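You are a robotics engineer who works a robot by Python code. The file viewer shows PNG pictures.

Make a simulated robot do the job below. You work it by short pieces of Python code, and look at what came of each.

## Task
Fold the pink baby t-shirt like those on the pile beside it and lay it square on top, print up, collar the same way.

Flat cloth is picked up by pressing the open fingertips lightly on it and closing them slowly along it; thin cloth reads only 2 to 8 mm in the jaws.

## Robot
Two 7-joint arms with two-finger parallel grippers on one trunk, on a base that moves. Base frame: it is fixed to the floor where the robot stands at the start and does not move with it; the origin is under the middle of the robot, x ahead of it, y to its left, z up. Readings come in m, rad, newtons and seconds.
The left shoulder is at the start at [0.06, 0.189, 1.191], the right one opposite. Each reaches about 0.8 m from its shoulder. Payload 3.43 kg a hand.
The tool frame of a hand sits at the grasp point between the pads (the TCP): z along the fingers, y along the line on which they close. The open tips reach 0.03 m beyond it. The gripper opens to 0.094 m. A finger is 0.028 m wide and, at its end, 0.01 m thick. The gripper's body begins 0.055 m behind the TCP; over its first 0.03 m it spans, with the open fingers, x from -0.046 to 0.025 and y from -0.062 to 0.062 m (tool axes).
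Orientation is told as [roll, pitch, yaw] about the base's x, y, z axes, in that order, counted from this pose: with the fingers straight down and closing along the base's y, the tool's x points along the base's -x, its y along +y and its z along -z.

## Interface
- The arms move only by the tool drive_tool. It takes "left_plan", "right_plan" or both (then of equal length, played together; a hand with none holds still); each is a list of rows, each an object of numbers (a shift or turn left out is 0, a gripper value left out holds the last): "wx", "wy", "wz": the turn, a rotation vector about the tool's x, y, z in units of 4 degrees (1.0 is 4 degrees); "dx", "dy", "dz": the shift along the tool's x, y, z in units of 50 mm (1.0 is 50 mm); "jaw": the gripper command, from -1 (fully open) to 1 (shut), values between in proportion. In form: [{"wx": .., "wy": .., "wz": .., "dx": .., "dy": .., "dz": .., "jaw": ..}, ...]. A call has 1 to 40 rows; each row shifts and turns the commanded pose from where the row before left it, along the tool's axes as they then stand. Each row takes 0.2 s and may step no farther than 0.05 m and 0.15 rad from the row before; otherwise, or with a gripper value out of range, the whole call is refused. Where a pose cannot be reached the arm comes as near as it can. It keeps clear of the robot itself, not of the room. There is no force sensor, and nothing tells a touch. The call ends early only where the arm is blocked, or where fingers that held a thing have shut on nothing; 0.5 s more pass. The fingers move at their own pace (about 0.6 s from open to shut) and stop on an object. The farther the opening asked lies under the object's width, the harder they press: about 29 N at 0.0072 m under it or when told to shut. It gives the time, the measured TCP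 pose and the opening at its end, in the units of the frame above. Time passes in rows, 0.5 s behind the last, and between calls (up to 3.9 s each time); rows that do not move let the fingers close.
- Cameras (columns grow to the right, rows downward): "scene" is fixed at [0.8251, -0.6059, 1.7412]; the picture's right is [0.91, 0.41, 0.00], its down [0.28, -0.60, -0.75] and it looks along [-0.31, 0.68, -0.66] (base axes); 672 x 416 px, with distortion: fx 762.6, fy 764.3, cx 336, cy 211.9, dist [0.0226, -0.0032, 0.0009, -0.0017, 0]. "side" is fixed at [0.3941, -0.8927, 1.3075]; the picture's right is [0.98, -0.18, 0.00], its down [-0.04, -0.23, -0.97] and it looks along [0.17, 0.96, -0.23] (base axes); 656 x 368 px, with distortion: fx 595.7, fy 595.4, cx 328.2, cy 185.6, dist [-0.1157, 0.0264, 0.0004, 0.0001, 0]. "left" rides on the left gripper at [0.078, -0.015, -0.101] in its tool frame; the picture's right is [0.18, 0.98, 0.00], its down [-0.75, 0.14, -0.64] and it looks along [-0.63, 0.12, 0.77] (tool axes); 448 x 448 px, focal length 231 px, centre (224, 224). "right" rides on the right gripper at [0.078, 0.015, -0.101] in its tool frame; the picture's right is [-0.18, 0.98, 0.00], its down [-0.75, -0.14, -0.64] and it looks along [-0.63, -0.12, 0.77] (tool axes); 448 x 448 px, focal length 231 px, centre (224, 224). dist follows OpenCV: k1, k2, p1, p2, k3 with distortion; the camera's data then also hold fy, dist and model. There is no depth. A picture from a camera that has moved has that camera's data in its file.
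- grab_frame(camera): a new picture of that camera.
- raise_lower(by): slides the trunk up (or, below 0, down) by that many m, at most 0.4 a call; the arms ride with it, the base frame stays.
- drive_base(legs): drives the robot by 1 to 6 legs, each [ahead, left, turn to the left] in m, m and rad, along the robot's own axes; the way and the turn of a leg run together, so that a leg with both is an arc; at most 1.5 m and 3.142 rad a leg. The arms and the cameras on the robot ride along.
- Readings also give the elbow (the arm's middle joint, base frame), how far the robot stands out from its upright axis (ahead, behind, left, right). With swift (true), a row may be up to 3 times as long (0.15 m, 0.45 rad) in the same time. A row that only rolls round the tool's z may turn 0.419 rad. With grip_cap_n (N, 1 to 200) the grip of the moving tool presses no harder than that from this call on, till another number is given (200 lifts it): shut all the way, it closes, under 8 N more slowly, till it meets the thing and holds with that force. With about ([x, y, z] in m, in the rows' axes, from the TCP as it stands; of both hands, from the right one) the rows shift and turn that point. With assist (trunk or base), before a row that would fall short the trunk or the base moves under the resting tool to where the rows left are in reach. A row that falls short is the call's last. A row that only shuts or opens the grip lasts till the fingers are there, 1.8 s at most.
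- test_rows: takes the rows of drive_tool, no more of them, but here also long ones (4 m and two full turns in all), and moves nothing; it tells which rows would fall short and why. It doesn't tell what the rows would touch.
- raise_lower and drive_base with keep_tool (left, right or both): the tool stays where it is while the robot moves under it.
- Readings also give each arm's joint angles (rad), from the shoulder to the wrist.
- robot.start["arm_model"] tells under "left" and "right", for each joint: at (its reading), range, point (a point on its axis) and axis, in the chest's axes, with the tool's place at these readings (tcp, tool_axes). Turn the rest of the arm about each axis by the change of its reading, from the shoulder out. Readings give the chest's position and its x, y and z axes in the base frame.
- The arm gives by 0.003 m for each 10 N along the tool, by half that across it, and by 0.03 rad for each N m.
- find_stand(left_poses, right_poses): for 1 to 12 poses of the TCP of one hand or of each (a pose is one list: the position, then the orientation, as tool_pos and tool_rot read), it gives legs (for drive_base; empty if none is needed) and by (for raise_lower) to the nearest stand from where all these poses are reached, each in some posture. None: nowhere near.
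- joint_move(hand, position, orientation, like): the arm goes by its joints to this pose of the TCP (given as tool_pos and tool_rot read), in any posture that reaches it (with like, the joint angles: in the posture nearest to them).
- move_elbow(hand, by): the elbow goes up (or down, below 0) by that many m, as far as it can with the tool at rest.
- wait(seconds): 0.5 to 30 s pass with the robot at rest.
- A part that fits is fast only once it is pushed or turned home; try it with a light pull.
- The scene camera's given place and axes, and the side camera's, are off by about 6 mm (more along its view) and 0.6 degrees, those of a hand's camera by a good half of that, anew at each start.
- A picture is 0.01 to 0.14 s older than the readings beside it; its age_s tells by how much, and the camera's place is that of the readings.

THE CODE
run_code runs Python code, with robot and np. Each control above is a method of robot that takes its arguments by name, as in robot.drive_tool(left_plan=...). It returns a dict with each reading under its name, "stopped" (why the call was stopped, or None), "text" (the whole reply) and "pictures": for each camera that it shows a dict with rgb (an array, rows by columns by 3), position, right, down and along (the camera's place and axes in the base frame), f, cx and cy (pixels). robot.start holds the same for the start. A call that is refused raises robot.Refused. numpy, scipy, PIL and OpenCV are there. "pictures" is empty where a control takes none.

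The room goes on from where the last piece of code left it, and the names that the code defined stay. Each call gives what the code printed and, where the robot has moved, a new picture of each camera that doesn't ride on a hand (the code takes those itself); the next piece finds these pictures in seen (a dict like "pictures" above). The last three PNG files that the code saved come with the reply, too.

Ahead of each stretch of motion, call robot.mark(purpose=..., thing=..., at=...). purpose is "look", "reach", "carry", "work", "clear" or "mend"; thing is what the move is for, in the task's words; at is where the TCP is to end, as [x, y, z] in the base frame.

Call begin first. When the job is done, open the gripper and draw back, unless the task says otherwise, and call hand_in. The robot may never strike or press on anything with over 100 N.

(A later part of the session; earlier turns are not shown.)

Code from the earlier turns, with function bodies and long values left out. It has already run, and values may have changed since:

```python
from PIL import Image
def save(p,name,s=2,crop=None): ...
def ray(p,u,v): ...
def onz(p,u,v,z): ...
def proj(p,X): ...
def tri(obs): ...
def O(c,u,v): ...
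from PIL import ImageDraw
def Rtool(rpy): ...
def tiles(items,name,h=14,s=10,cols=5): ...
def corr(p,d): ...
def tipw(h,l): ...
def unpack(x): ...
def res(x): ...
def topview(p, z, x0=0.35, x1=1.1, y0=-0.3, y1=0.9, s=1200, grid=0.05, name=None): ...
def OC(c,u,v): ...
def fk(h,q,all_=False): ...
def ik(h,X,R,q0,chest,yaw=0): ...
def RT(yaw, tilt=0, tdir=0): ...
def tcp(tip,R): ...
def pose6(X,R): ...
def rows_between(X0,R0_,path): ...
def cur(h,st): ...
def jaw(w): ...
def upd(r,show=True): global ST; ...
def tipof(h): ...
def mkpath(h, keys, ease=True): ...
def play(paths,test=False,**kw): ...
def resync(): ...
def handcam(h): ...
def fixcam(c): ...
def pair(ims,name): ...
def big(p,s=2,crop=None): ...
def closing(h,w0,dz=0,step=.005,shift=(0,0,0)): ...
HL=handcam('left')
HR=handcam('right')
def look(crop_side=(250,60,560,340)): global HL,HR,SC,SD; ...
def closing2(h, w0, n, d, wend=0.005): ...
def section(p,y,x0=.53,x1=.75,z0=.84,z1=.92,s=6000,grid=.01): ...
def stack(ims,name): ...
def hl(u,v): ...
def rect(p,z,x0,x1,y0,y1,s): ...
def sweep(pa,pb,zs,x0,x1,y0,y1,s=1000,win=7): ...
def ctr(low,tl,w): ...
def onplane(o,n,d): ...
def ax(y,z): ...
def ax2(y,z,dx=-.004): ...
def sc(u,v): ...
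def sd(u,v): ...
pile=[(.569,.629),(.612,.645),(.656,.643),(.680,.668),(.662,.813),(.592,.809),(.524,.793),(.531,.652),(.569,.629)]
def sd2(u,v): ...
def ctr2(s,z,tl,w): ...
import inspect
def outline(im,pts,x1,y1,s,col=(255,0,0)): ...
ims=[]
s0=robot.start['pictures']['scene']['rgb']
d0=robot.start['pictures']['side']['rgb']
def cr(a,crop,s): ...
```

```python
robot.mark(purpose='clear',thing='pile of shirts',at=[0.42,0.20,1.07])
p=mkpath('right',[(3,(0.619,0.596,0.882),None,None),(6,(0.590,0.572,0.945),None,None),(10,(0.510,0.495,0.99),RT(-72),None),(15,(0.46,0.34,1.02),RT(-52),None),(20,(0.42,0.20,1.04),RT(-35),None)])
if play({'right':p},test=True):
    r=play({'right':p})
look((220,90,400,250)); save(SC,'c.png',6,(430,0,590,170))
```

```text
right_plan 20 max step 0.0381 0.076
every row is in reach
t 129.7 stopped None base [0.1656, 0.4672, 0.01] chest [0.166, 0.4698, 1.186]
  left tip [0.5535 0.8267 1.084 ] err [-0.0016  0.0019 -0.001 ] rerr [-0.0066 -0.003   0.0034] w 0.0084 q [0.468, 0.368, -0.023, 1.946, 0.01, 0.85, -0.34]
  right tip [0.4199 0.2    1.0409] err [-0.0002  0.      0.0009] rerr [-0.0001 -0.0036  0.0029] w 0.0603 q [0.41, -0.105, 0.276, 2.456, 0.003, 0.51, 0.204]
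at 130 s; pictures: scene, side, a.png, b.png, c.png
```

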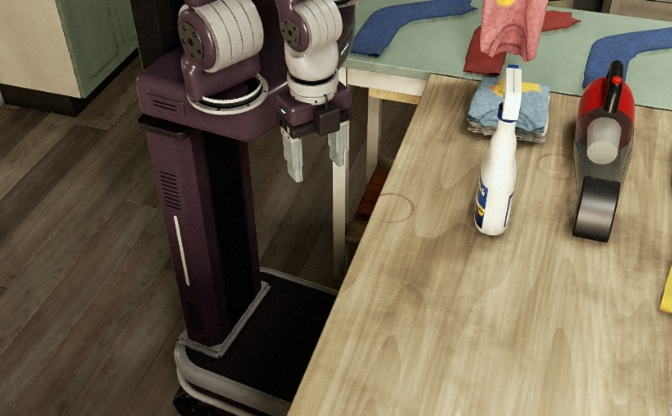

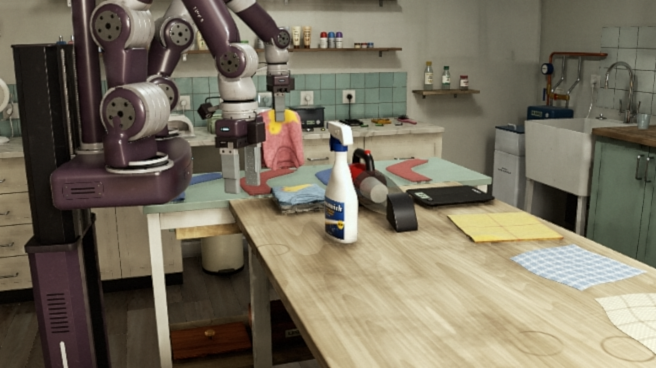

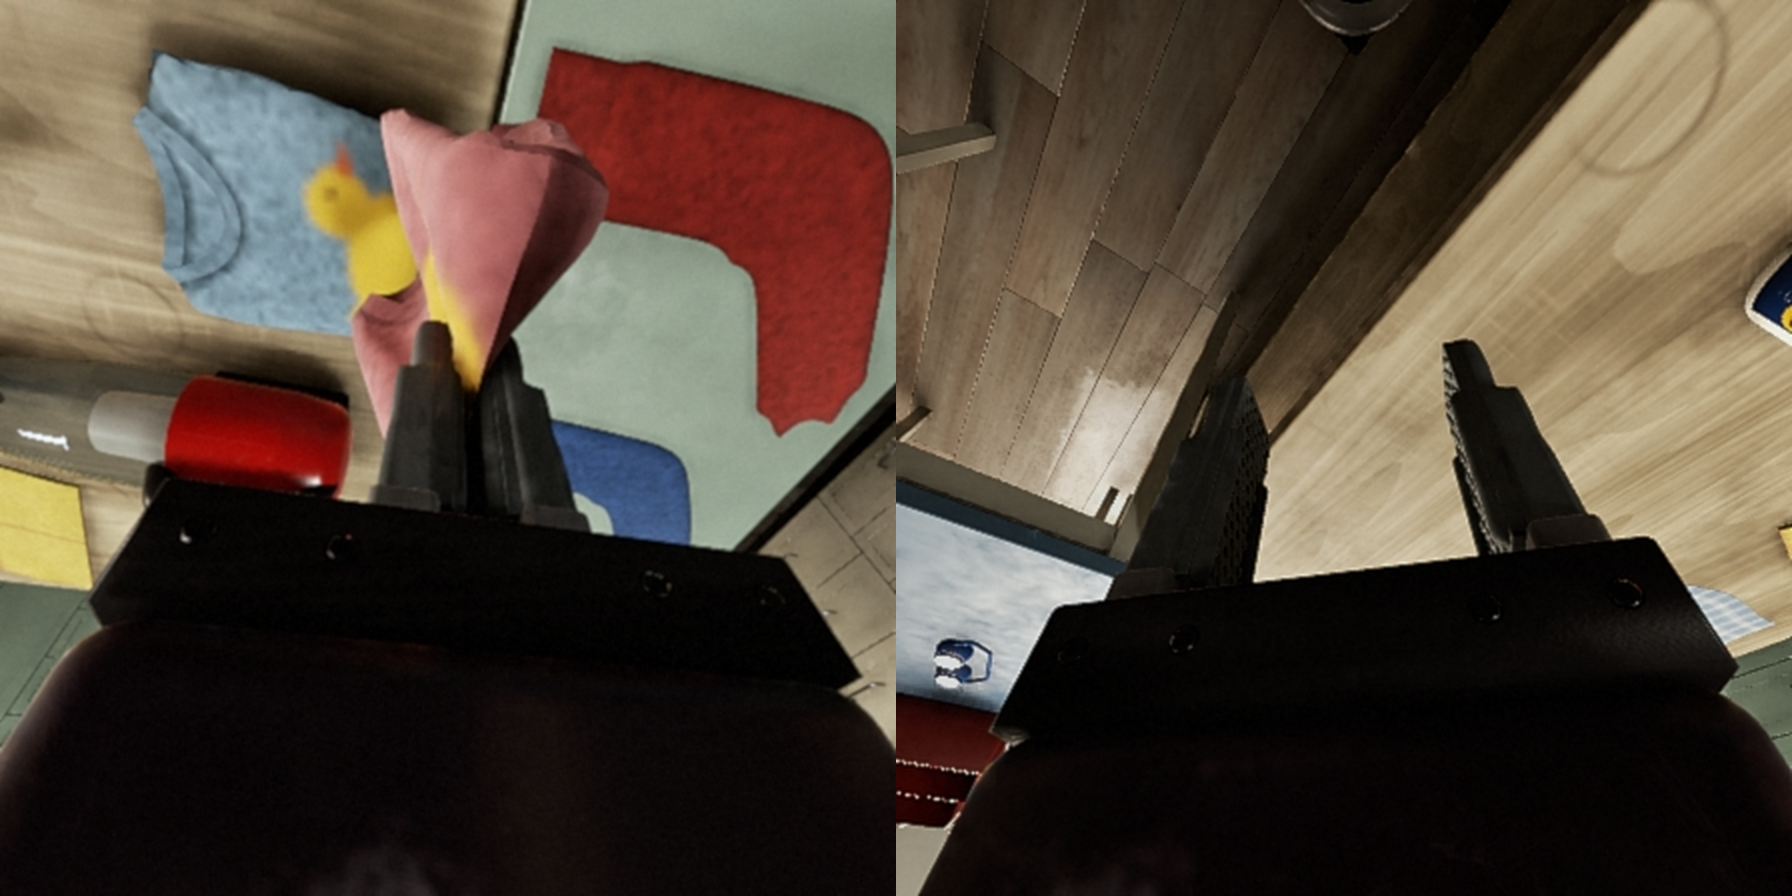

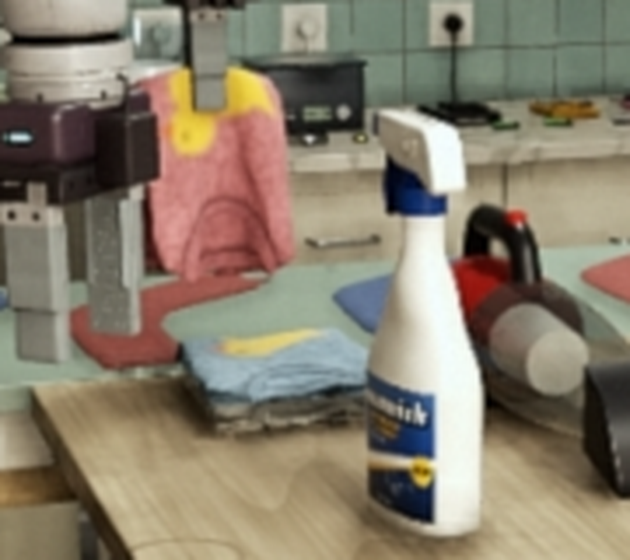

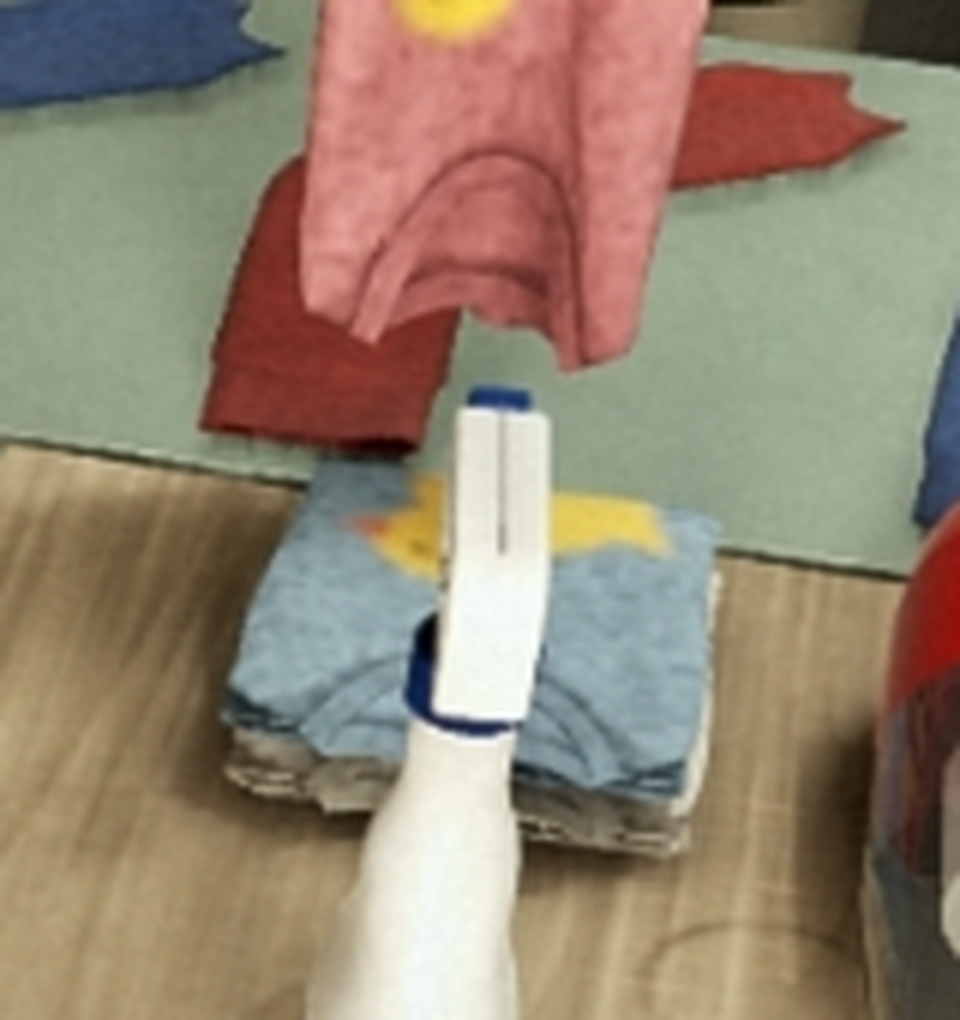

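```python
def sd35(u,v): return (SD,220+u/3.5-.36,90+v/3.5-.36)
tp=np.array([0.5535,0.8267,1.084])
for nm,o in {'collar near':[sc(372,343),sd35(190,282)],'collar far':[sc(568,372),sd35(270,272)],'sh near':[sc(308,305),sd35(160,265)],'sh far':[sc(632,350),sd35(292,260)],
 'collar far+L':[sc(568,372),sd35(270,272),hl(368,295)],'sh far+L':[sc(632,350),sd35(292,260),hl(354,316)],'sh near+L':[sc(308,305),sd35(160,265),hl(384,113)]}.items():
    X,e=tri(o); print(nm,X.round(4),(X-tp).round(4),e)
save(HL,'a.png',6,(160,35,320,225)); save(SD,'b.png',14,(250,100,315,178))
```

```text
collar near [0.5321 0.7933 0.9386] [-0.0214 -0.0334 -0.1454] [array([-0.2, -0.3]), array([0.2, 0.1])]
collar far [0.5993 0.7928 0.9437] [ 0.0458 -0.0339 -0.1403] [array([-0.3, -0.4]), array([0.3, 0.2])]
sh near [0.5089 0.7841 0.9547] [-0.0446 -0.0426 -0.1293] [array([-0.8, -1.2]), array([0.8, 0.6])]
sh far [0.6183 0.8001 0.9519] [ 0.0648 -0.0266 -0.1321] [array([-0.1, -0.1]), array([0.1, 0. ])]
collar far+L [0.5999 0.7863 0.9464] [ 0.0464 -0.0404 -0.1376] [array([-0.6, -0. ]), array([ 0.7, -0.3]), array([ 0.6, -0.9])]
sh far+L [0.6163 0.7833 0.9569] [ 0.0628 -0.0434 -0.1271] [array([-2.7,  1.4]), array([ 0.1, -0.5]), array([0.9, 4.1])]
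sh near+L [0.5101 0.7759 0.9577] [-0.0434 -0.0508 -0.1263] [array([-1.2, -0.5]), array([1.4, 0.1]), array([ 1. , -1.6])]
at 130 s; pictures: a.png, b.png
```

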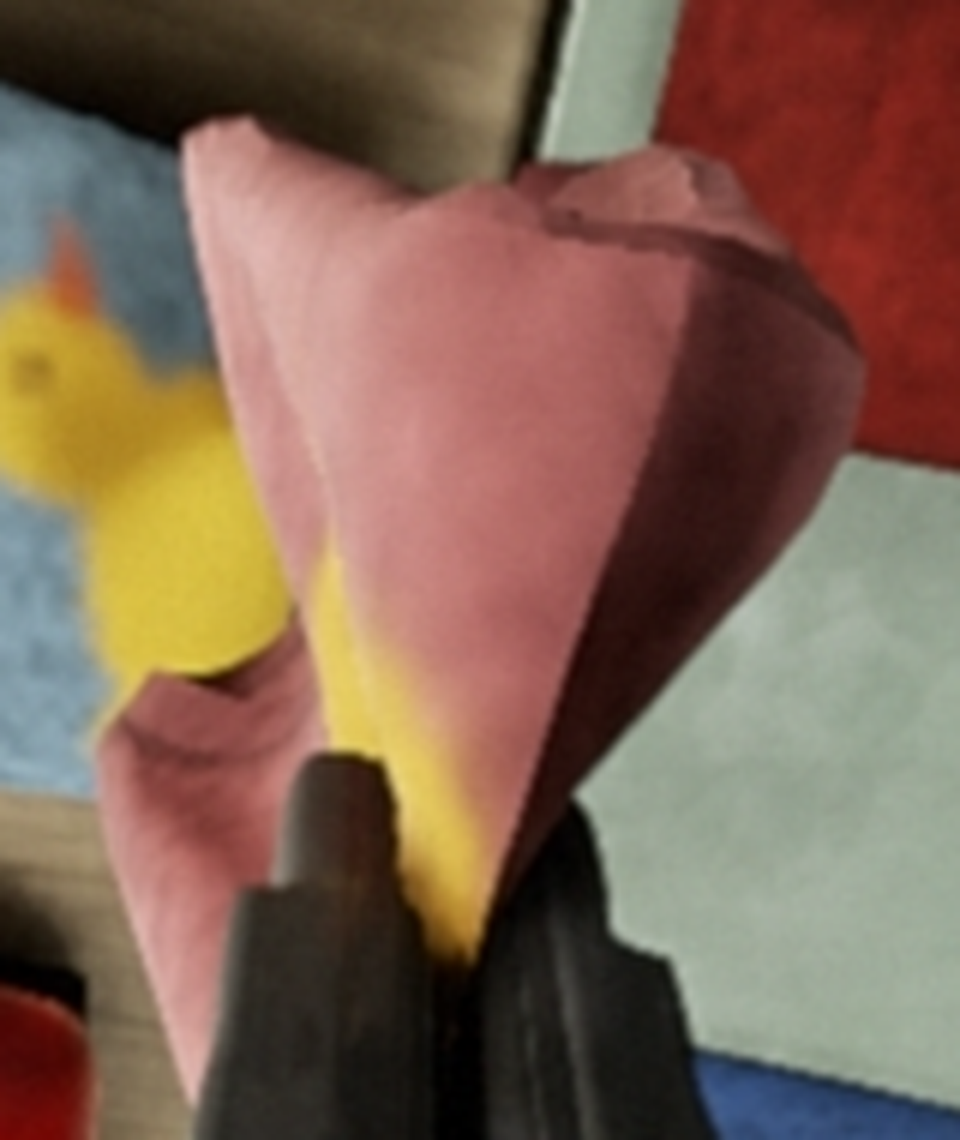

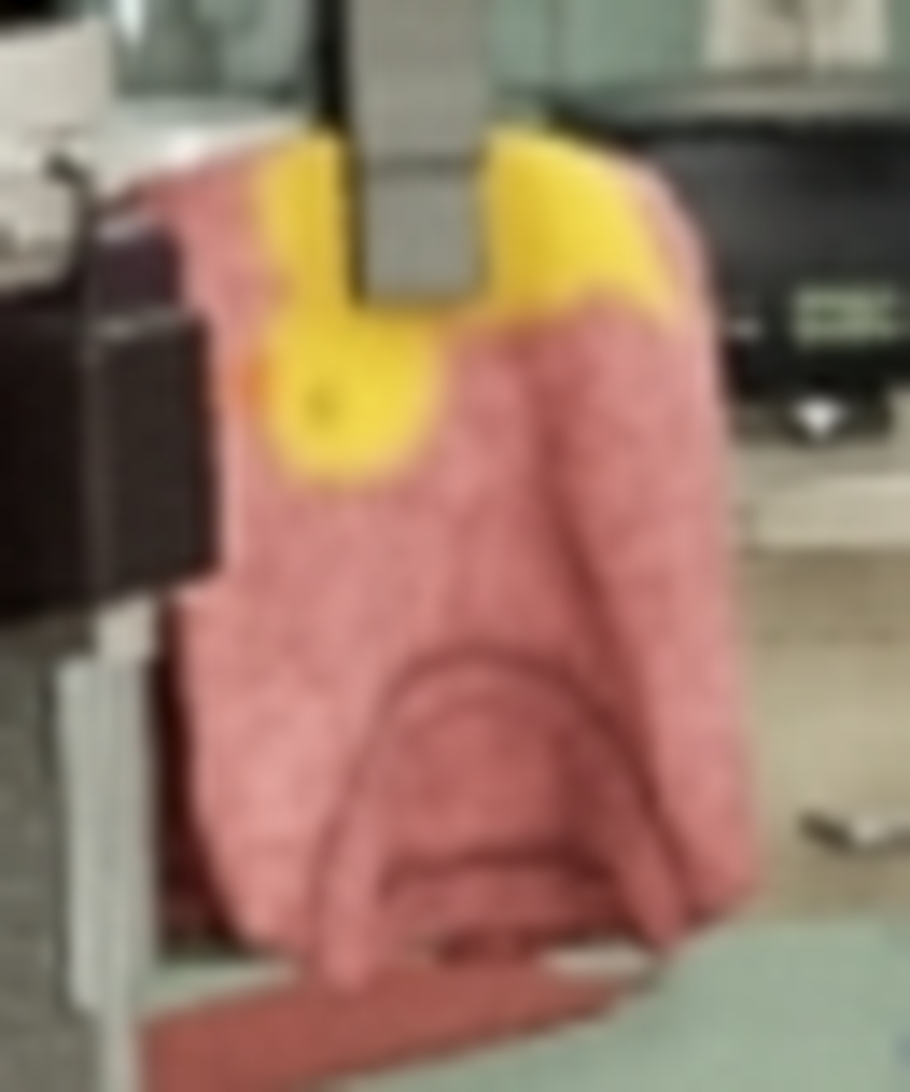

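```python
def hl6(u,v): return (HL,160+u/6-.42,35+v/6-.42)
for nm,(u,v) in {'hem near corner':(665,148),'hem b':(730,175),'hem c':(520,170)}.items():
    for z in (0.935,0.945,0.96):
        print(nm,z,(onz(*hl6(u,v),z)-tp).round(3))
def axl(y,z,lat=0): a=np.array(ax(y,z)); return a+lat*np.array([.99,.139,0])
K=[(5,axl(.70,1.085,-.012),RT(8,2,-82),None),(10,axl(.595,1.062,-.007),RT(8,5,-82),None),(13,axl(.585,1.036,-.007),RT(8,8,-82),None),(17,axl(.635,1.022,-.006),RT(8,14,-82),None),(21,axl(.69,1.0,-.004),RT(8,22,-82),None),
   (25,axl(.735,.96,-.002),RT(8,29,-82),None),(29,axl(.768,.925,0),RT(8,33,-82),None),(32,axl(.78,.912,0),RT(8,35,-82),None)]
play({'left':mkpath('left',K)},test=True)
K2=K[:-2]+[(29,axl(.768,.928,0),RT(8,40,-82),None),(32,axl(.78,.915,0),RT(8,46,-82),None)]
play({'left':mkpath('left',K2)},test=True)
```

```text
hem near corner 0.935 [-0.062  0.02  -0.149]
hem near corner 0.945 [-0.062  0.019 -0.139]
hem near corner 0.96 [-0.063  0.016 -0.124]
hem b 0.935 [-0.062  0.032 -0.149]
hem b 0.945 [-0.062  0.03  -0.139]
hem b 0.96 [-0.063  0.027 -0.124]
hem c 0.935 [-0.052 -0.001 -0.149]
hem c 0.945 [-0.052 -0.002 -0.139]
hem c 0.96 [-0.053 -0.003 -0.124]
left_plan 32 max step 0.0285 0.037
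every row is in reach
left_plan 32 max step 0.0285 0.051
left hand would fall short: row 28, 29, 30, 31 (row 28: joint 6 at its end (1 is at the shoulder); short by 0.003 m and 0.017 rad; another posture of the arm reaches the last pose; with assist the robot looks for a place from which the rows are in reach)
at 130 s; pictures: scene, side
```

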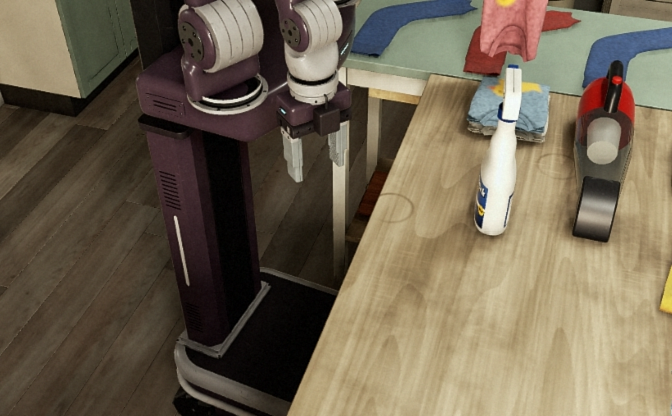

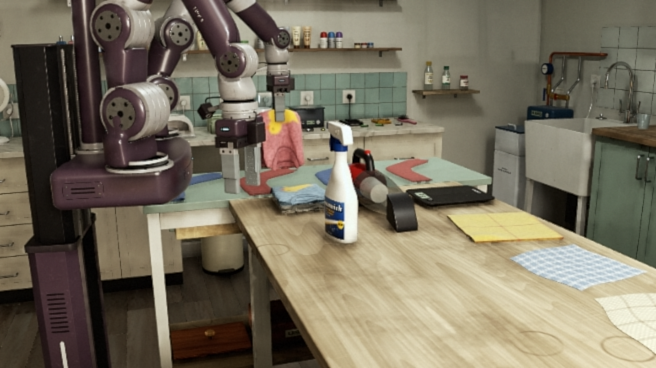

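```python
robot.mark(purpose='carry',thing='pink baby t-shirt: lay it on the pile',at=[0.592,0.785,0.937])
K=[(6,axl(.69,1.082,-.012),RT(8,2,-82),None),(11,axl(.603,1.060,-.007),RT(8,5,-82),None),(15,axl(.592,1.034,-.007),RT(8,8,-82),None)]
p=mkpath('left',K)
if play({'left':p},test=True): r=play({'left':p})
look((220,90,400,250)); save(SC,'c.png',6,(430,0,590,170))
```

```text
left_plan 15 max step 0.0278 0.015
every row is in reach
t 133.8 stopped None base [0.1656, 0.4671, 0.01] chest [0.1663, 0.469, 1.186]
  left tip [0.6097 0.5933 1.0339] err [-0.0014  0.0023 -0.0001] rerr [-0.0033 -0.0005  0.0034] w 0.0084 q [-0.093, 0.454, 0.068, 1.908, 0.22, 0.691, 0.058]
  right tip [0.4201 0.1992 1.04  ] err [ 0.     -0.0008  0.    ] rerr [-0.0001 -0.0036  0.0019] w 0.0603 q [0.408, -0.103, 0.278, 2.456, 0.0, 0.508, 0.209]
at 134 s; pictures: scene, side, a.png, b.png, c.png
```

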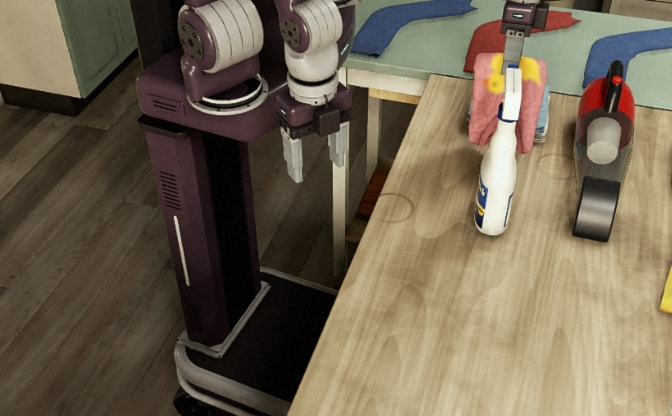

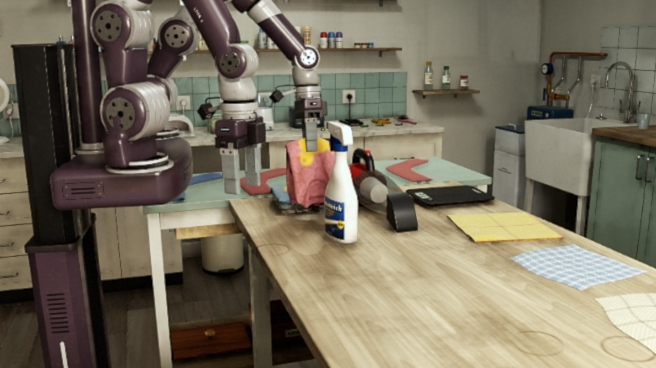

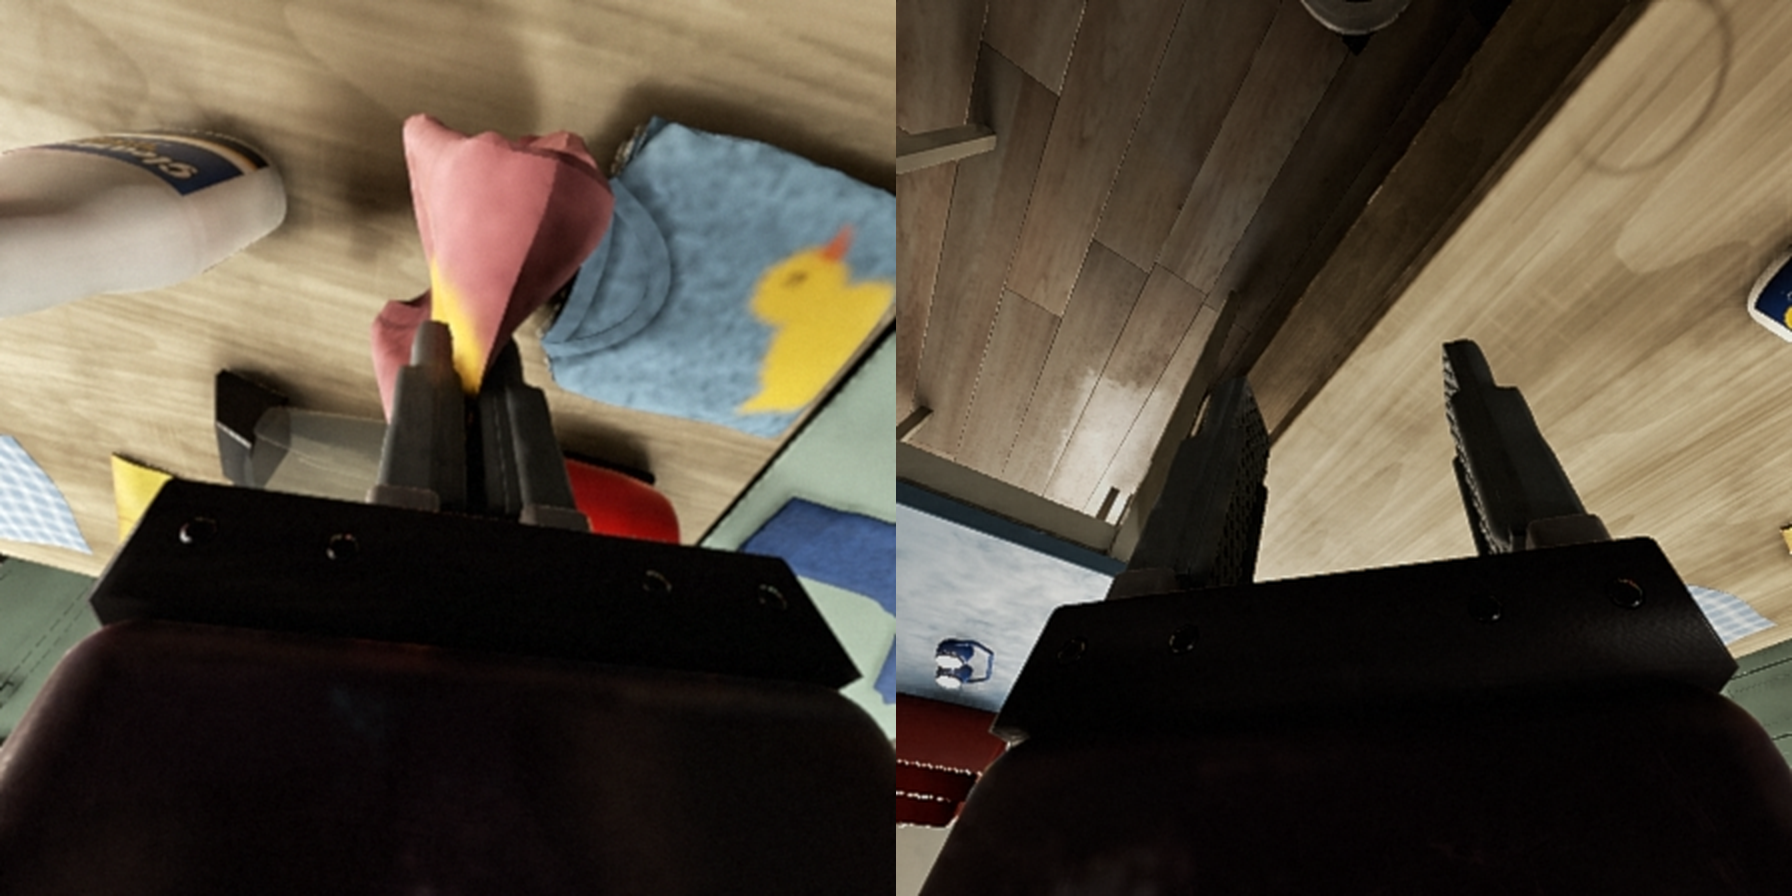

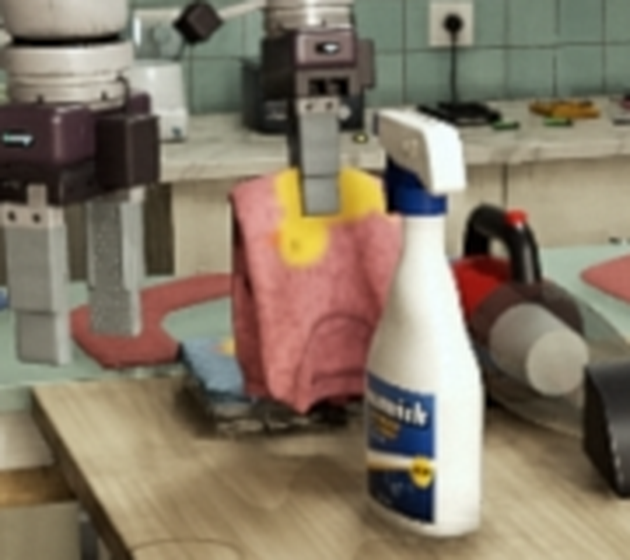

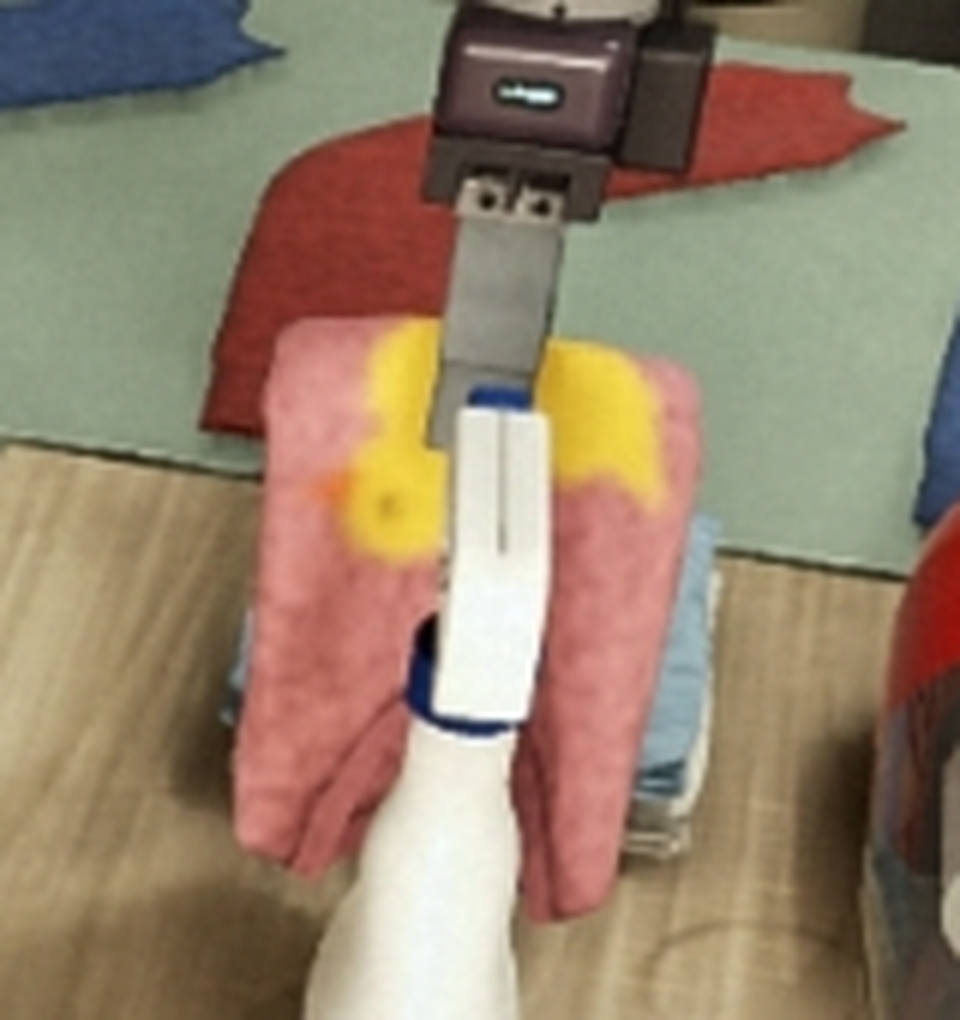

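```python
K=[(3,axl(.605,1.024,-.007),RT(8,10,-82),None),(8,axl(.652,1.015,-.006),RT(8,16,-82),None),(13,axl(.695,0.994,-.004),RT(8,23,-82),None),(17,axl(.725,0.970,-.003),RT(8,27,-82),None)]
p=mkpath('left',K)
if play({'left':p},test=True): r=play({'left':p})
look((220,90,400,250)); save(SC,'c.png',6,(430,0,590,170))
```

```text
left_plan 17 max step 0.0126 0.027
every row is in reach
t 139.0 stopped None base [0.1656, 0.4671, 0.01] chest [0.1661, 0.4698, 1.186]
  left tip [0.5968 0.7273 0.9691] err [-0.0015  0.0027 -0.0009] rerr [-0.0017 -0.0002 -0.0016] w 0.0084 q [0.445, 0.628, 0.197, 1.798, 0.656, 0.789, -0.848]
  right tip [0.4201 0.1999 1.0403] err [0.     0.     0.0003] rerr [-0.0017 -0.0025  0.0019] w 0.0603 q [0.408, -0.103, 0.278, 2.456, 0.0, 0.508, 0.209]
at 139 s; pictures: scene, side, a.png, b.png, c.png
```

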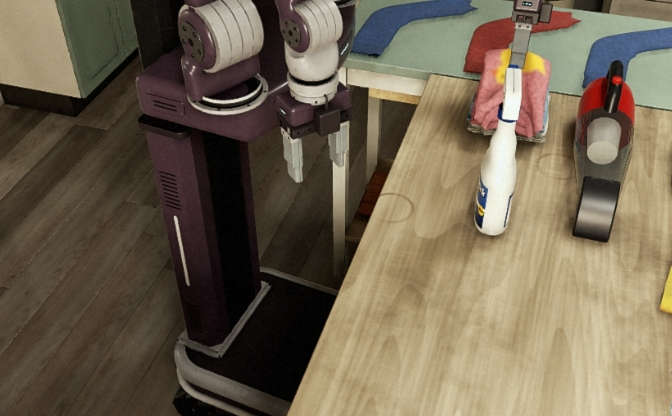

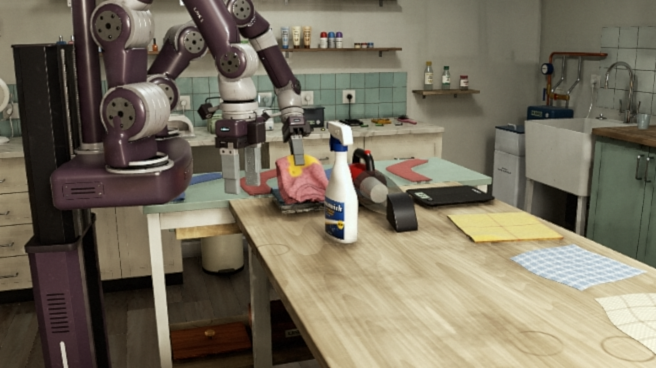

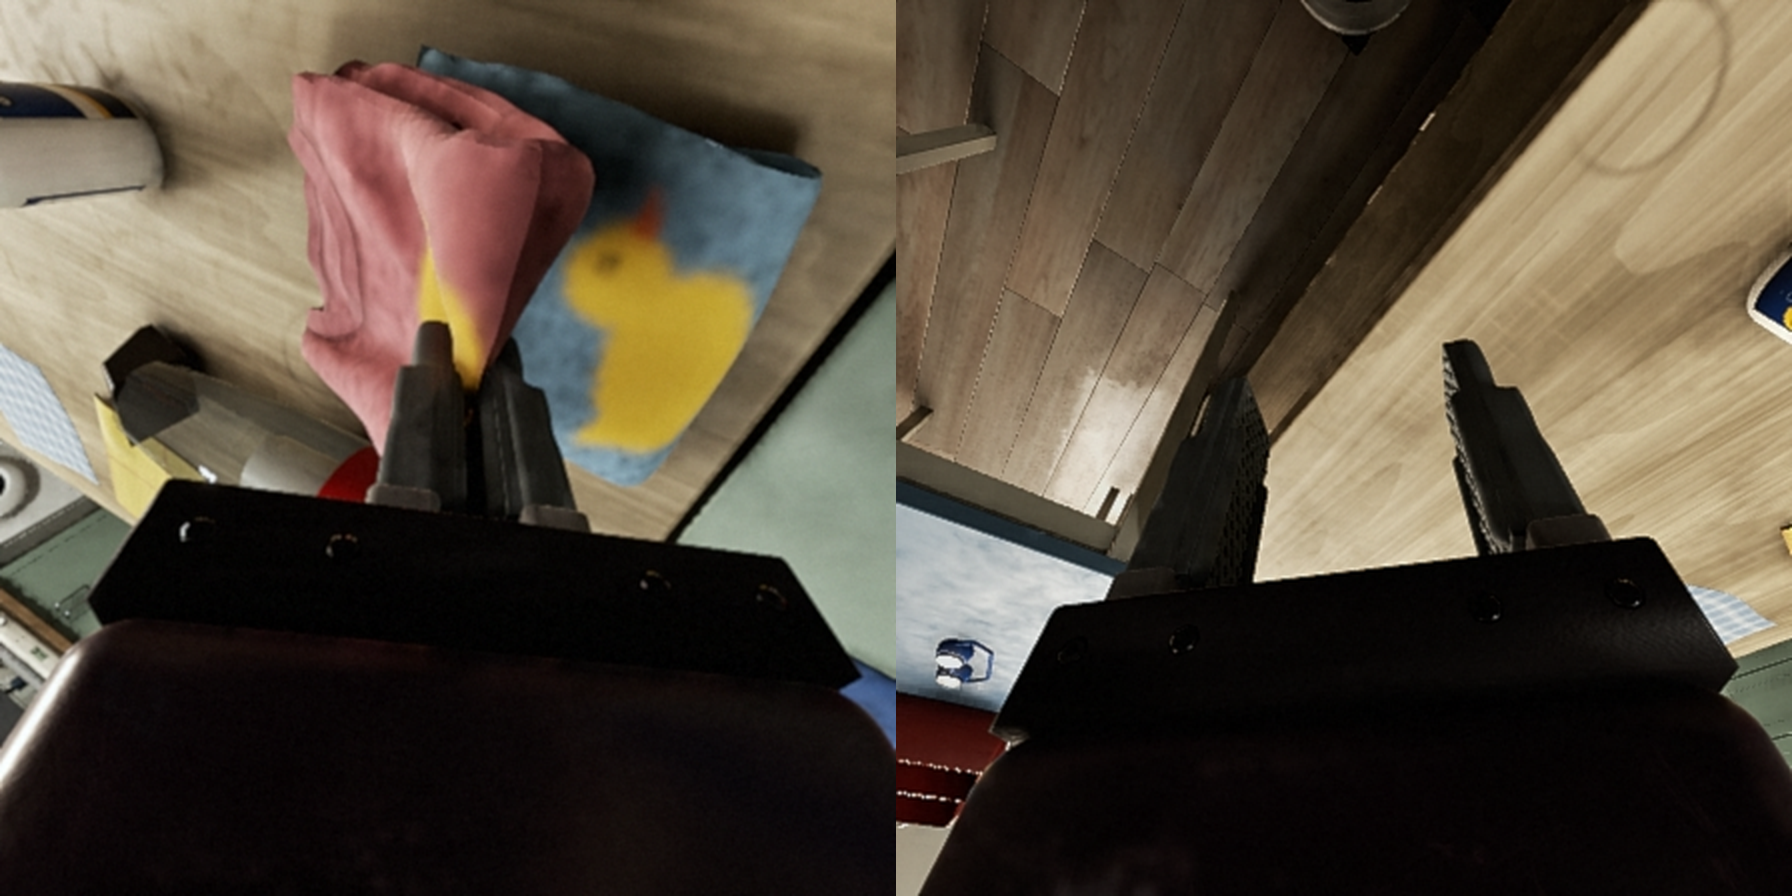

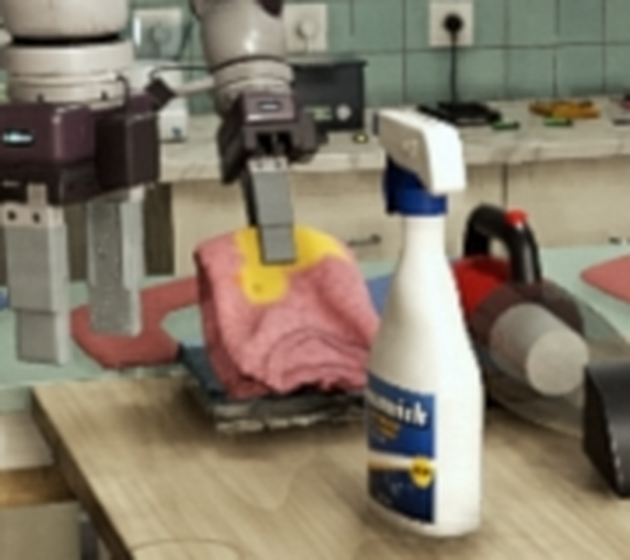

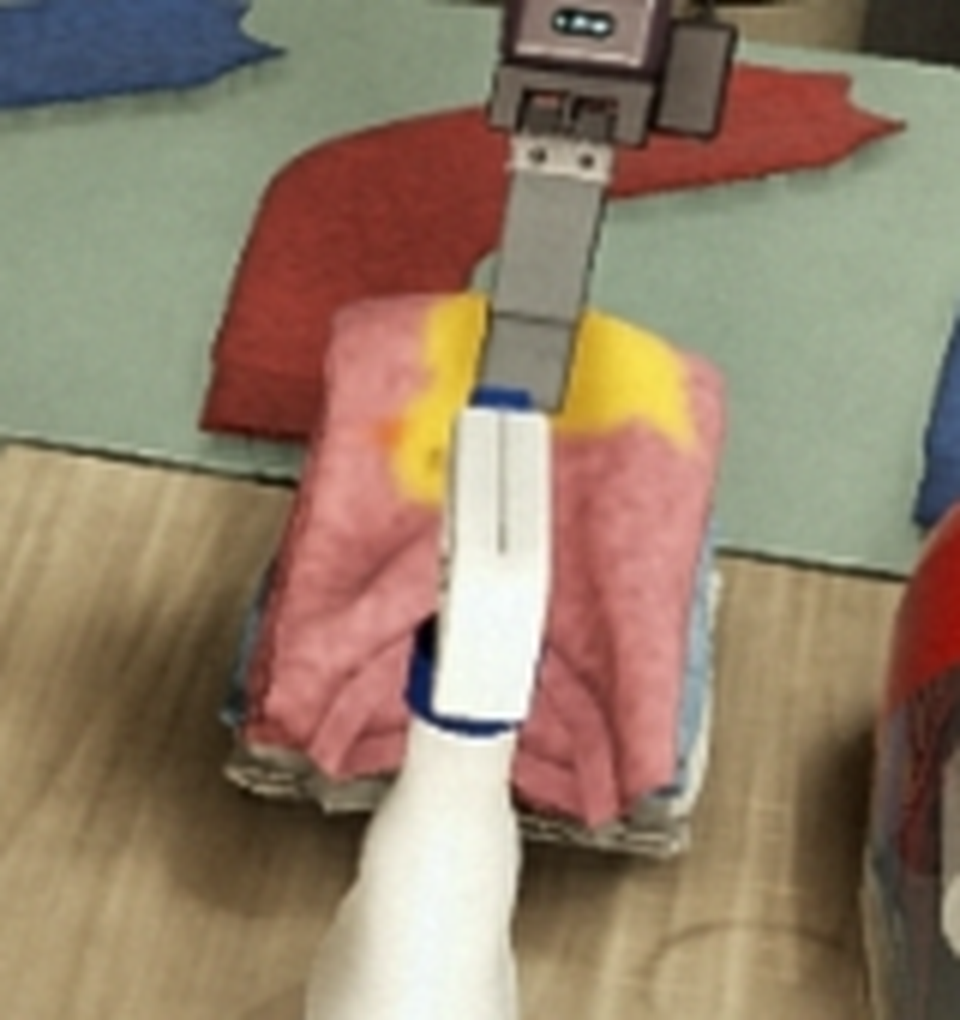

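```python
for nm,o in {'collar near':[sc(335,782),sd35(278,393),hl(289,135)],'collar near2':[sc(335,782),sd35(278,393)],'collar far':[sc(597,828),hl(312,310)],'sh near':[sc(268,712),hl(296,76)],'sh far':[sc(672,785),hl(303,348)],'hem near':[sc(250,738),sd35(230,395),hl(345,66)]}.items():
    X,e=tri(o); print(nm,X.round(4),e)
save(HL,'a.png',6,(130,15,320,225)); save(SD,'b.png',12,(262,150,340,222))
```

```text
collar near [0.5807 0.5933 0.8972] [array([-1.2,  0.5]), array([ 1.1, -0.9]), array([ 1.8, -1. ])]
collar near2 [0.5798 0.6054 0.8911] [array([-0.2, -0.4]), array([0.3, 0.2])]
collar far [0.6629 0.6117 0.8928] [array([ 0.1, -0.1]), array([ 0. , -0.2])]
sh near [0.5563 0.6048 0.911 ] [array([ 0.1, -0.1]), array([-0. , -0.4])]
sh far [0.6801 0.6201 0.9079] [array([-0.9,  0.2]), array([-0.1,  1.5])]
hem near [0.5474 0.6142 0.8916] [array([-1. ,  0.4]), array([ 1.3, -0.7]), array([ 1.9, -2.3])]
at 139 s; pictures: a.png, b.png
```

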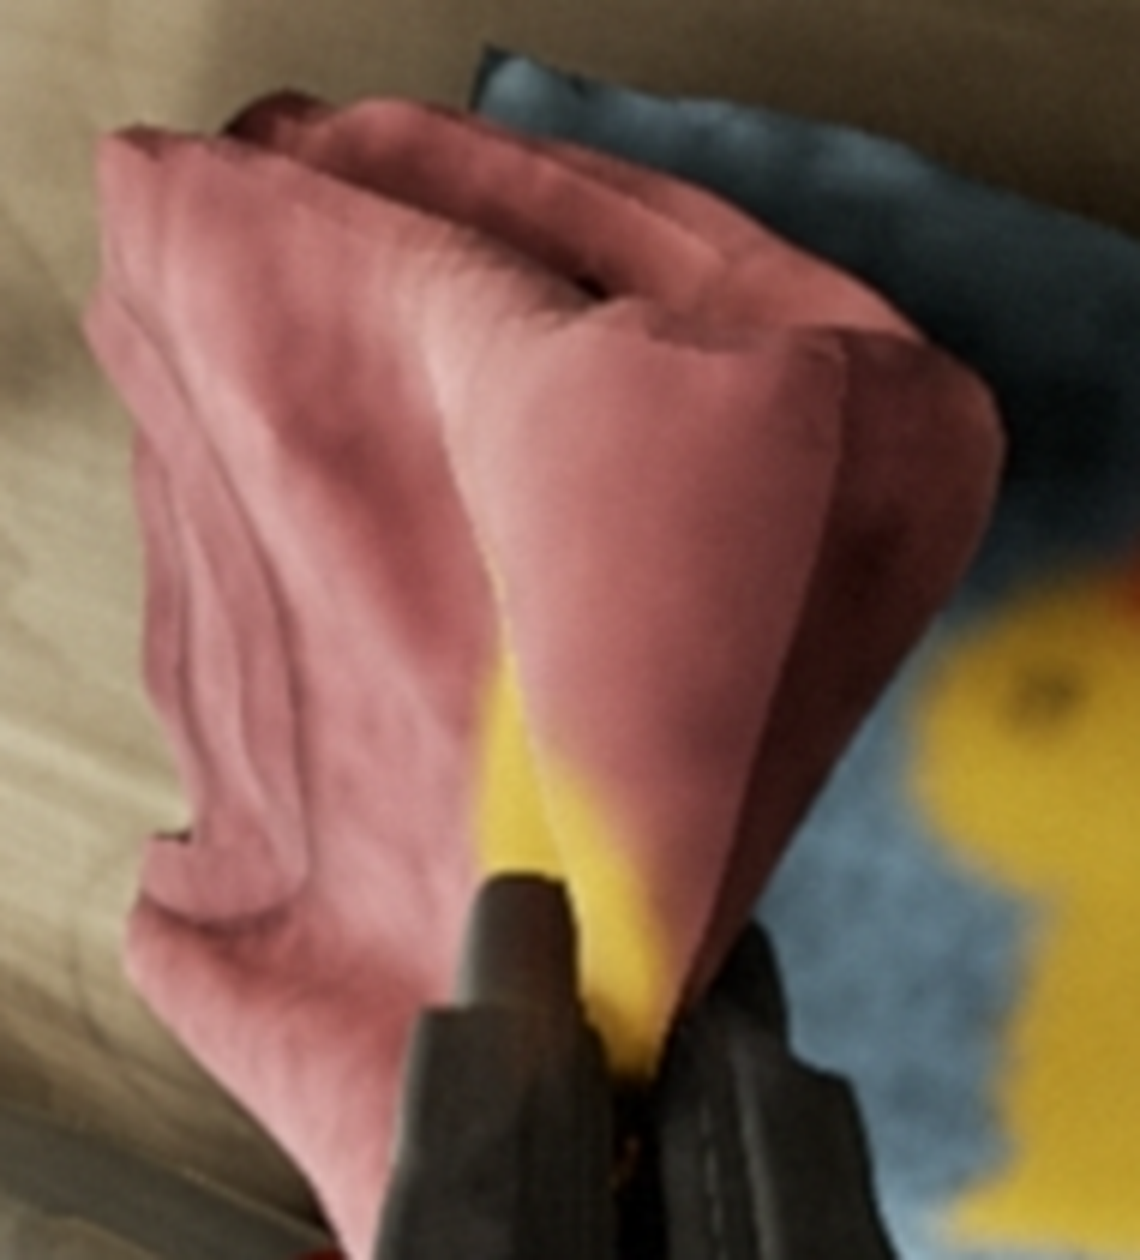

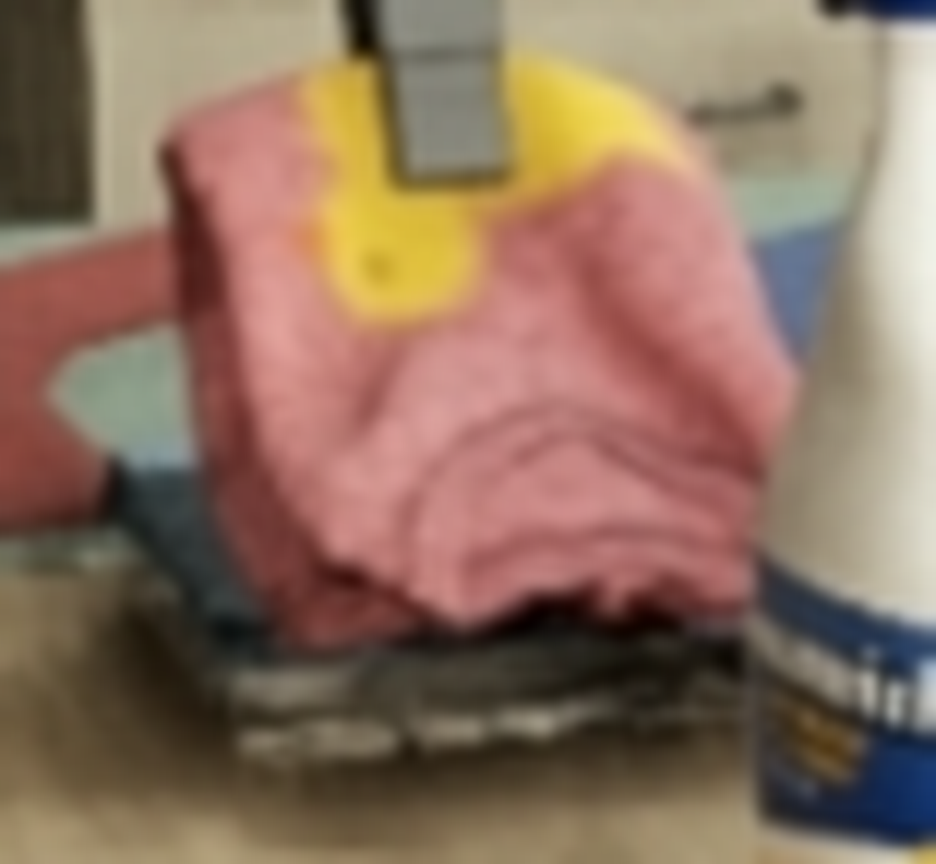

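```python
K=[(5,axl(.754,0.946,-.001),RT(8,31,-82),None),(9,axl(.771,0.926,0.0),RT(8,34,-82),None),(12,axl(.776,0.914,0.001),RT(8,35,-82),None)]
p=mkpath('left',K)
if play({'left':p},test=True): r=play({'left':p})
look((220,90,400,250)); save(SD,'b.png',12,(262,150,340,222)); save(SC,'c.png',6,(430,0,590,170))
```

```text
left_plan 12 max step 0.0094 0.016
every row is in reach
t 141.9 stopped None base [0.1656, 0.4672, 0.01] chest [0.166, 0.4701, 1.186]
  left tip [0.5943 0.7784 0.9133] err [-0.0015  0.0024 -0.0008] rerr [-0.0071 -0.001   0.0004] w 0.0084 q [0.618, 0.878, 0.209, 1.578, 0.696, 0.925, -1.042]
  right tip [0.42   0.2002 1.0404] err [-0.0001  0.0003  0.0004] rerr [-0.0017 -0.0025  0.0019] w 0.0603 q [0.408, -0.103, 0.278, 2.456, 0.0, 0.506, 0.209]
at 142 s; pictures: scene, side, a.png, b.png, c.png
```

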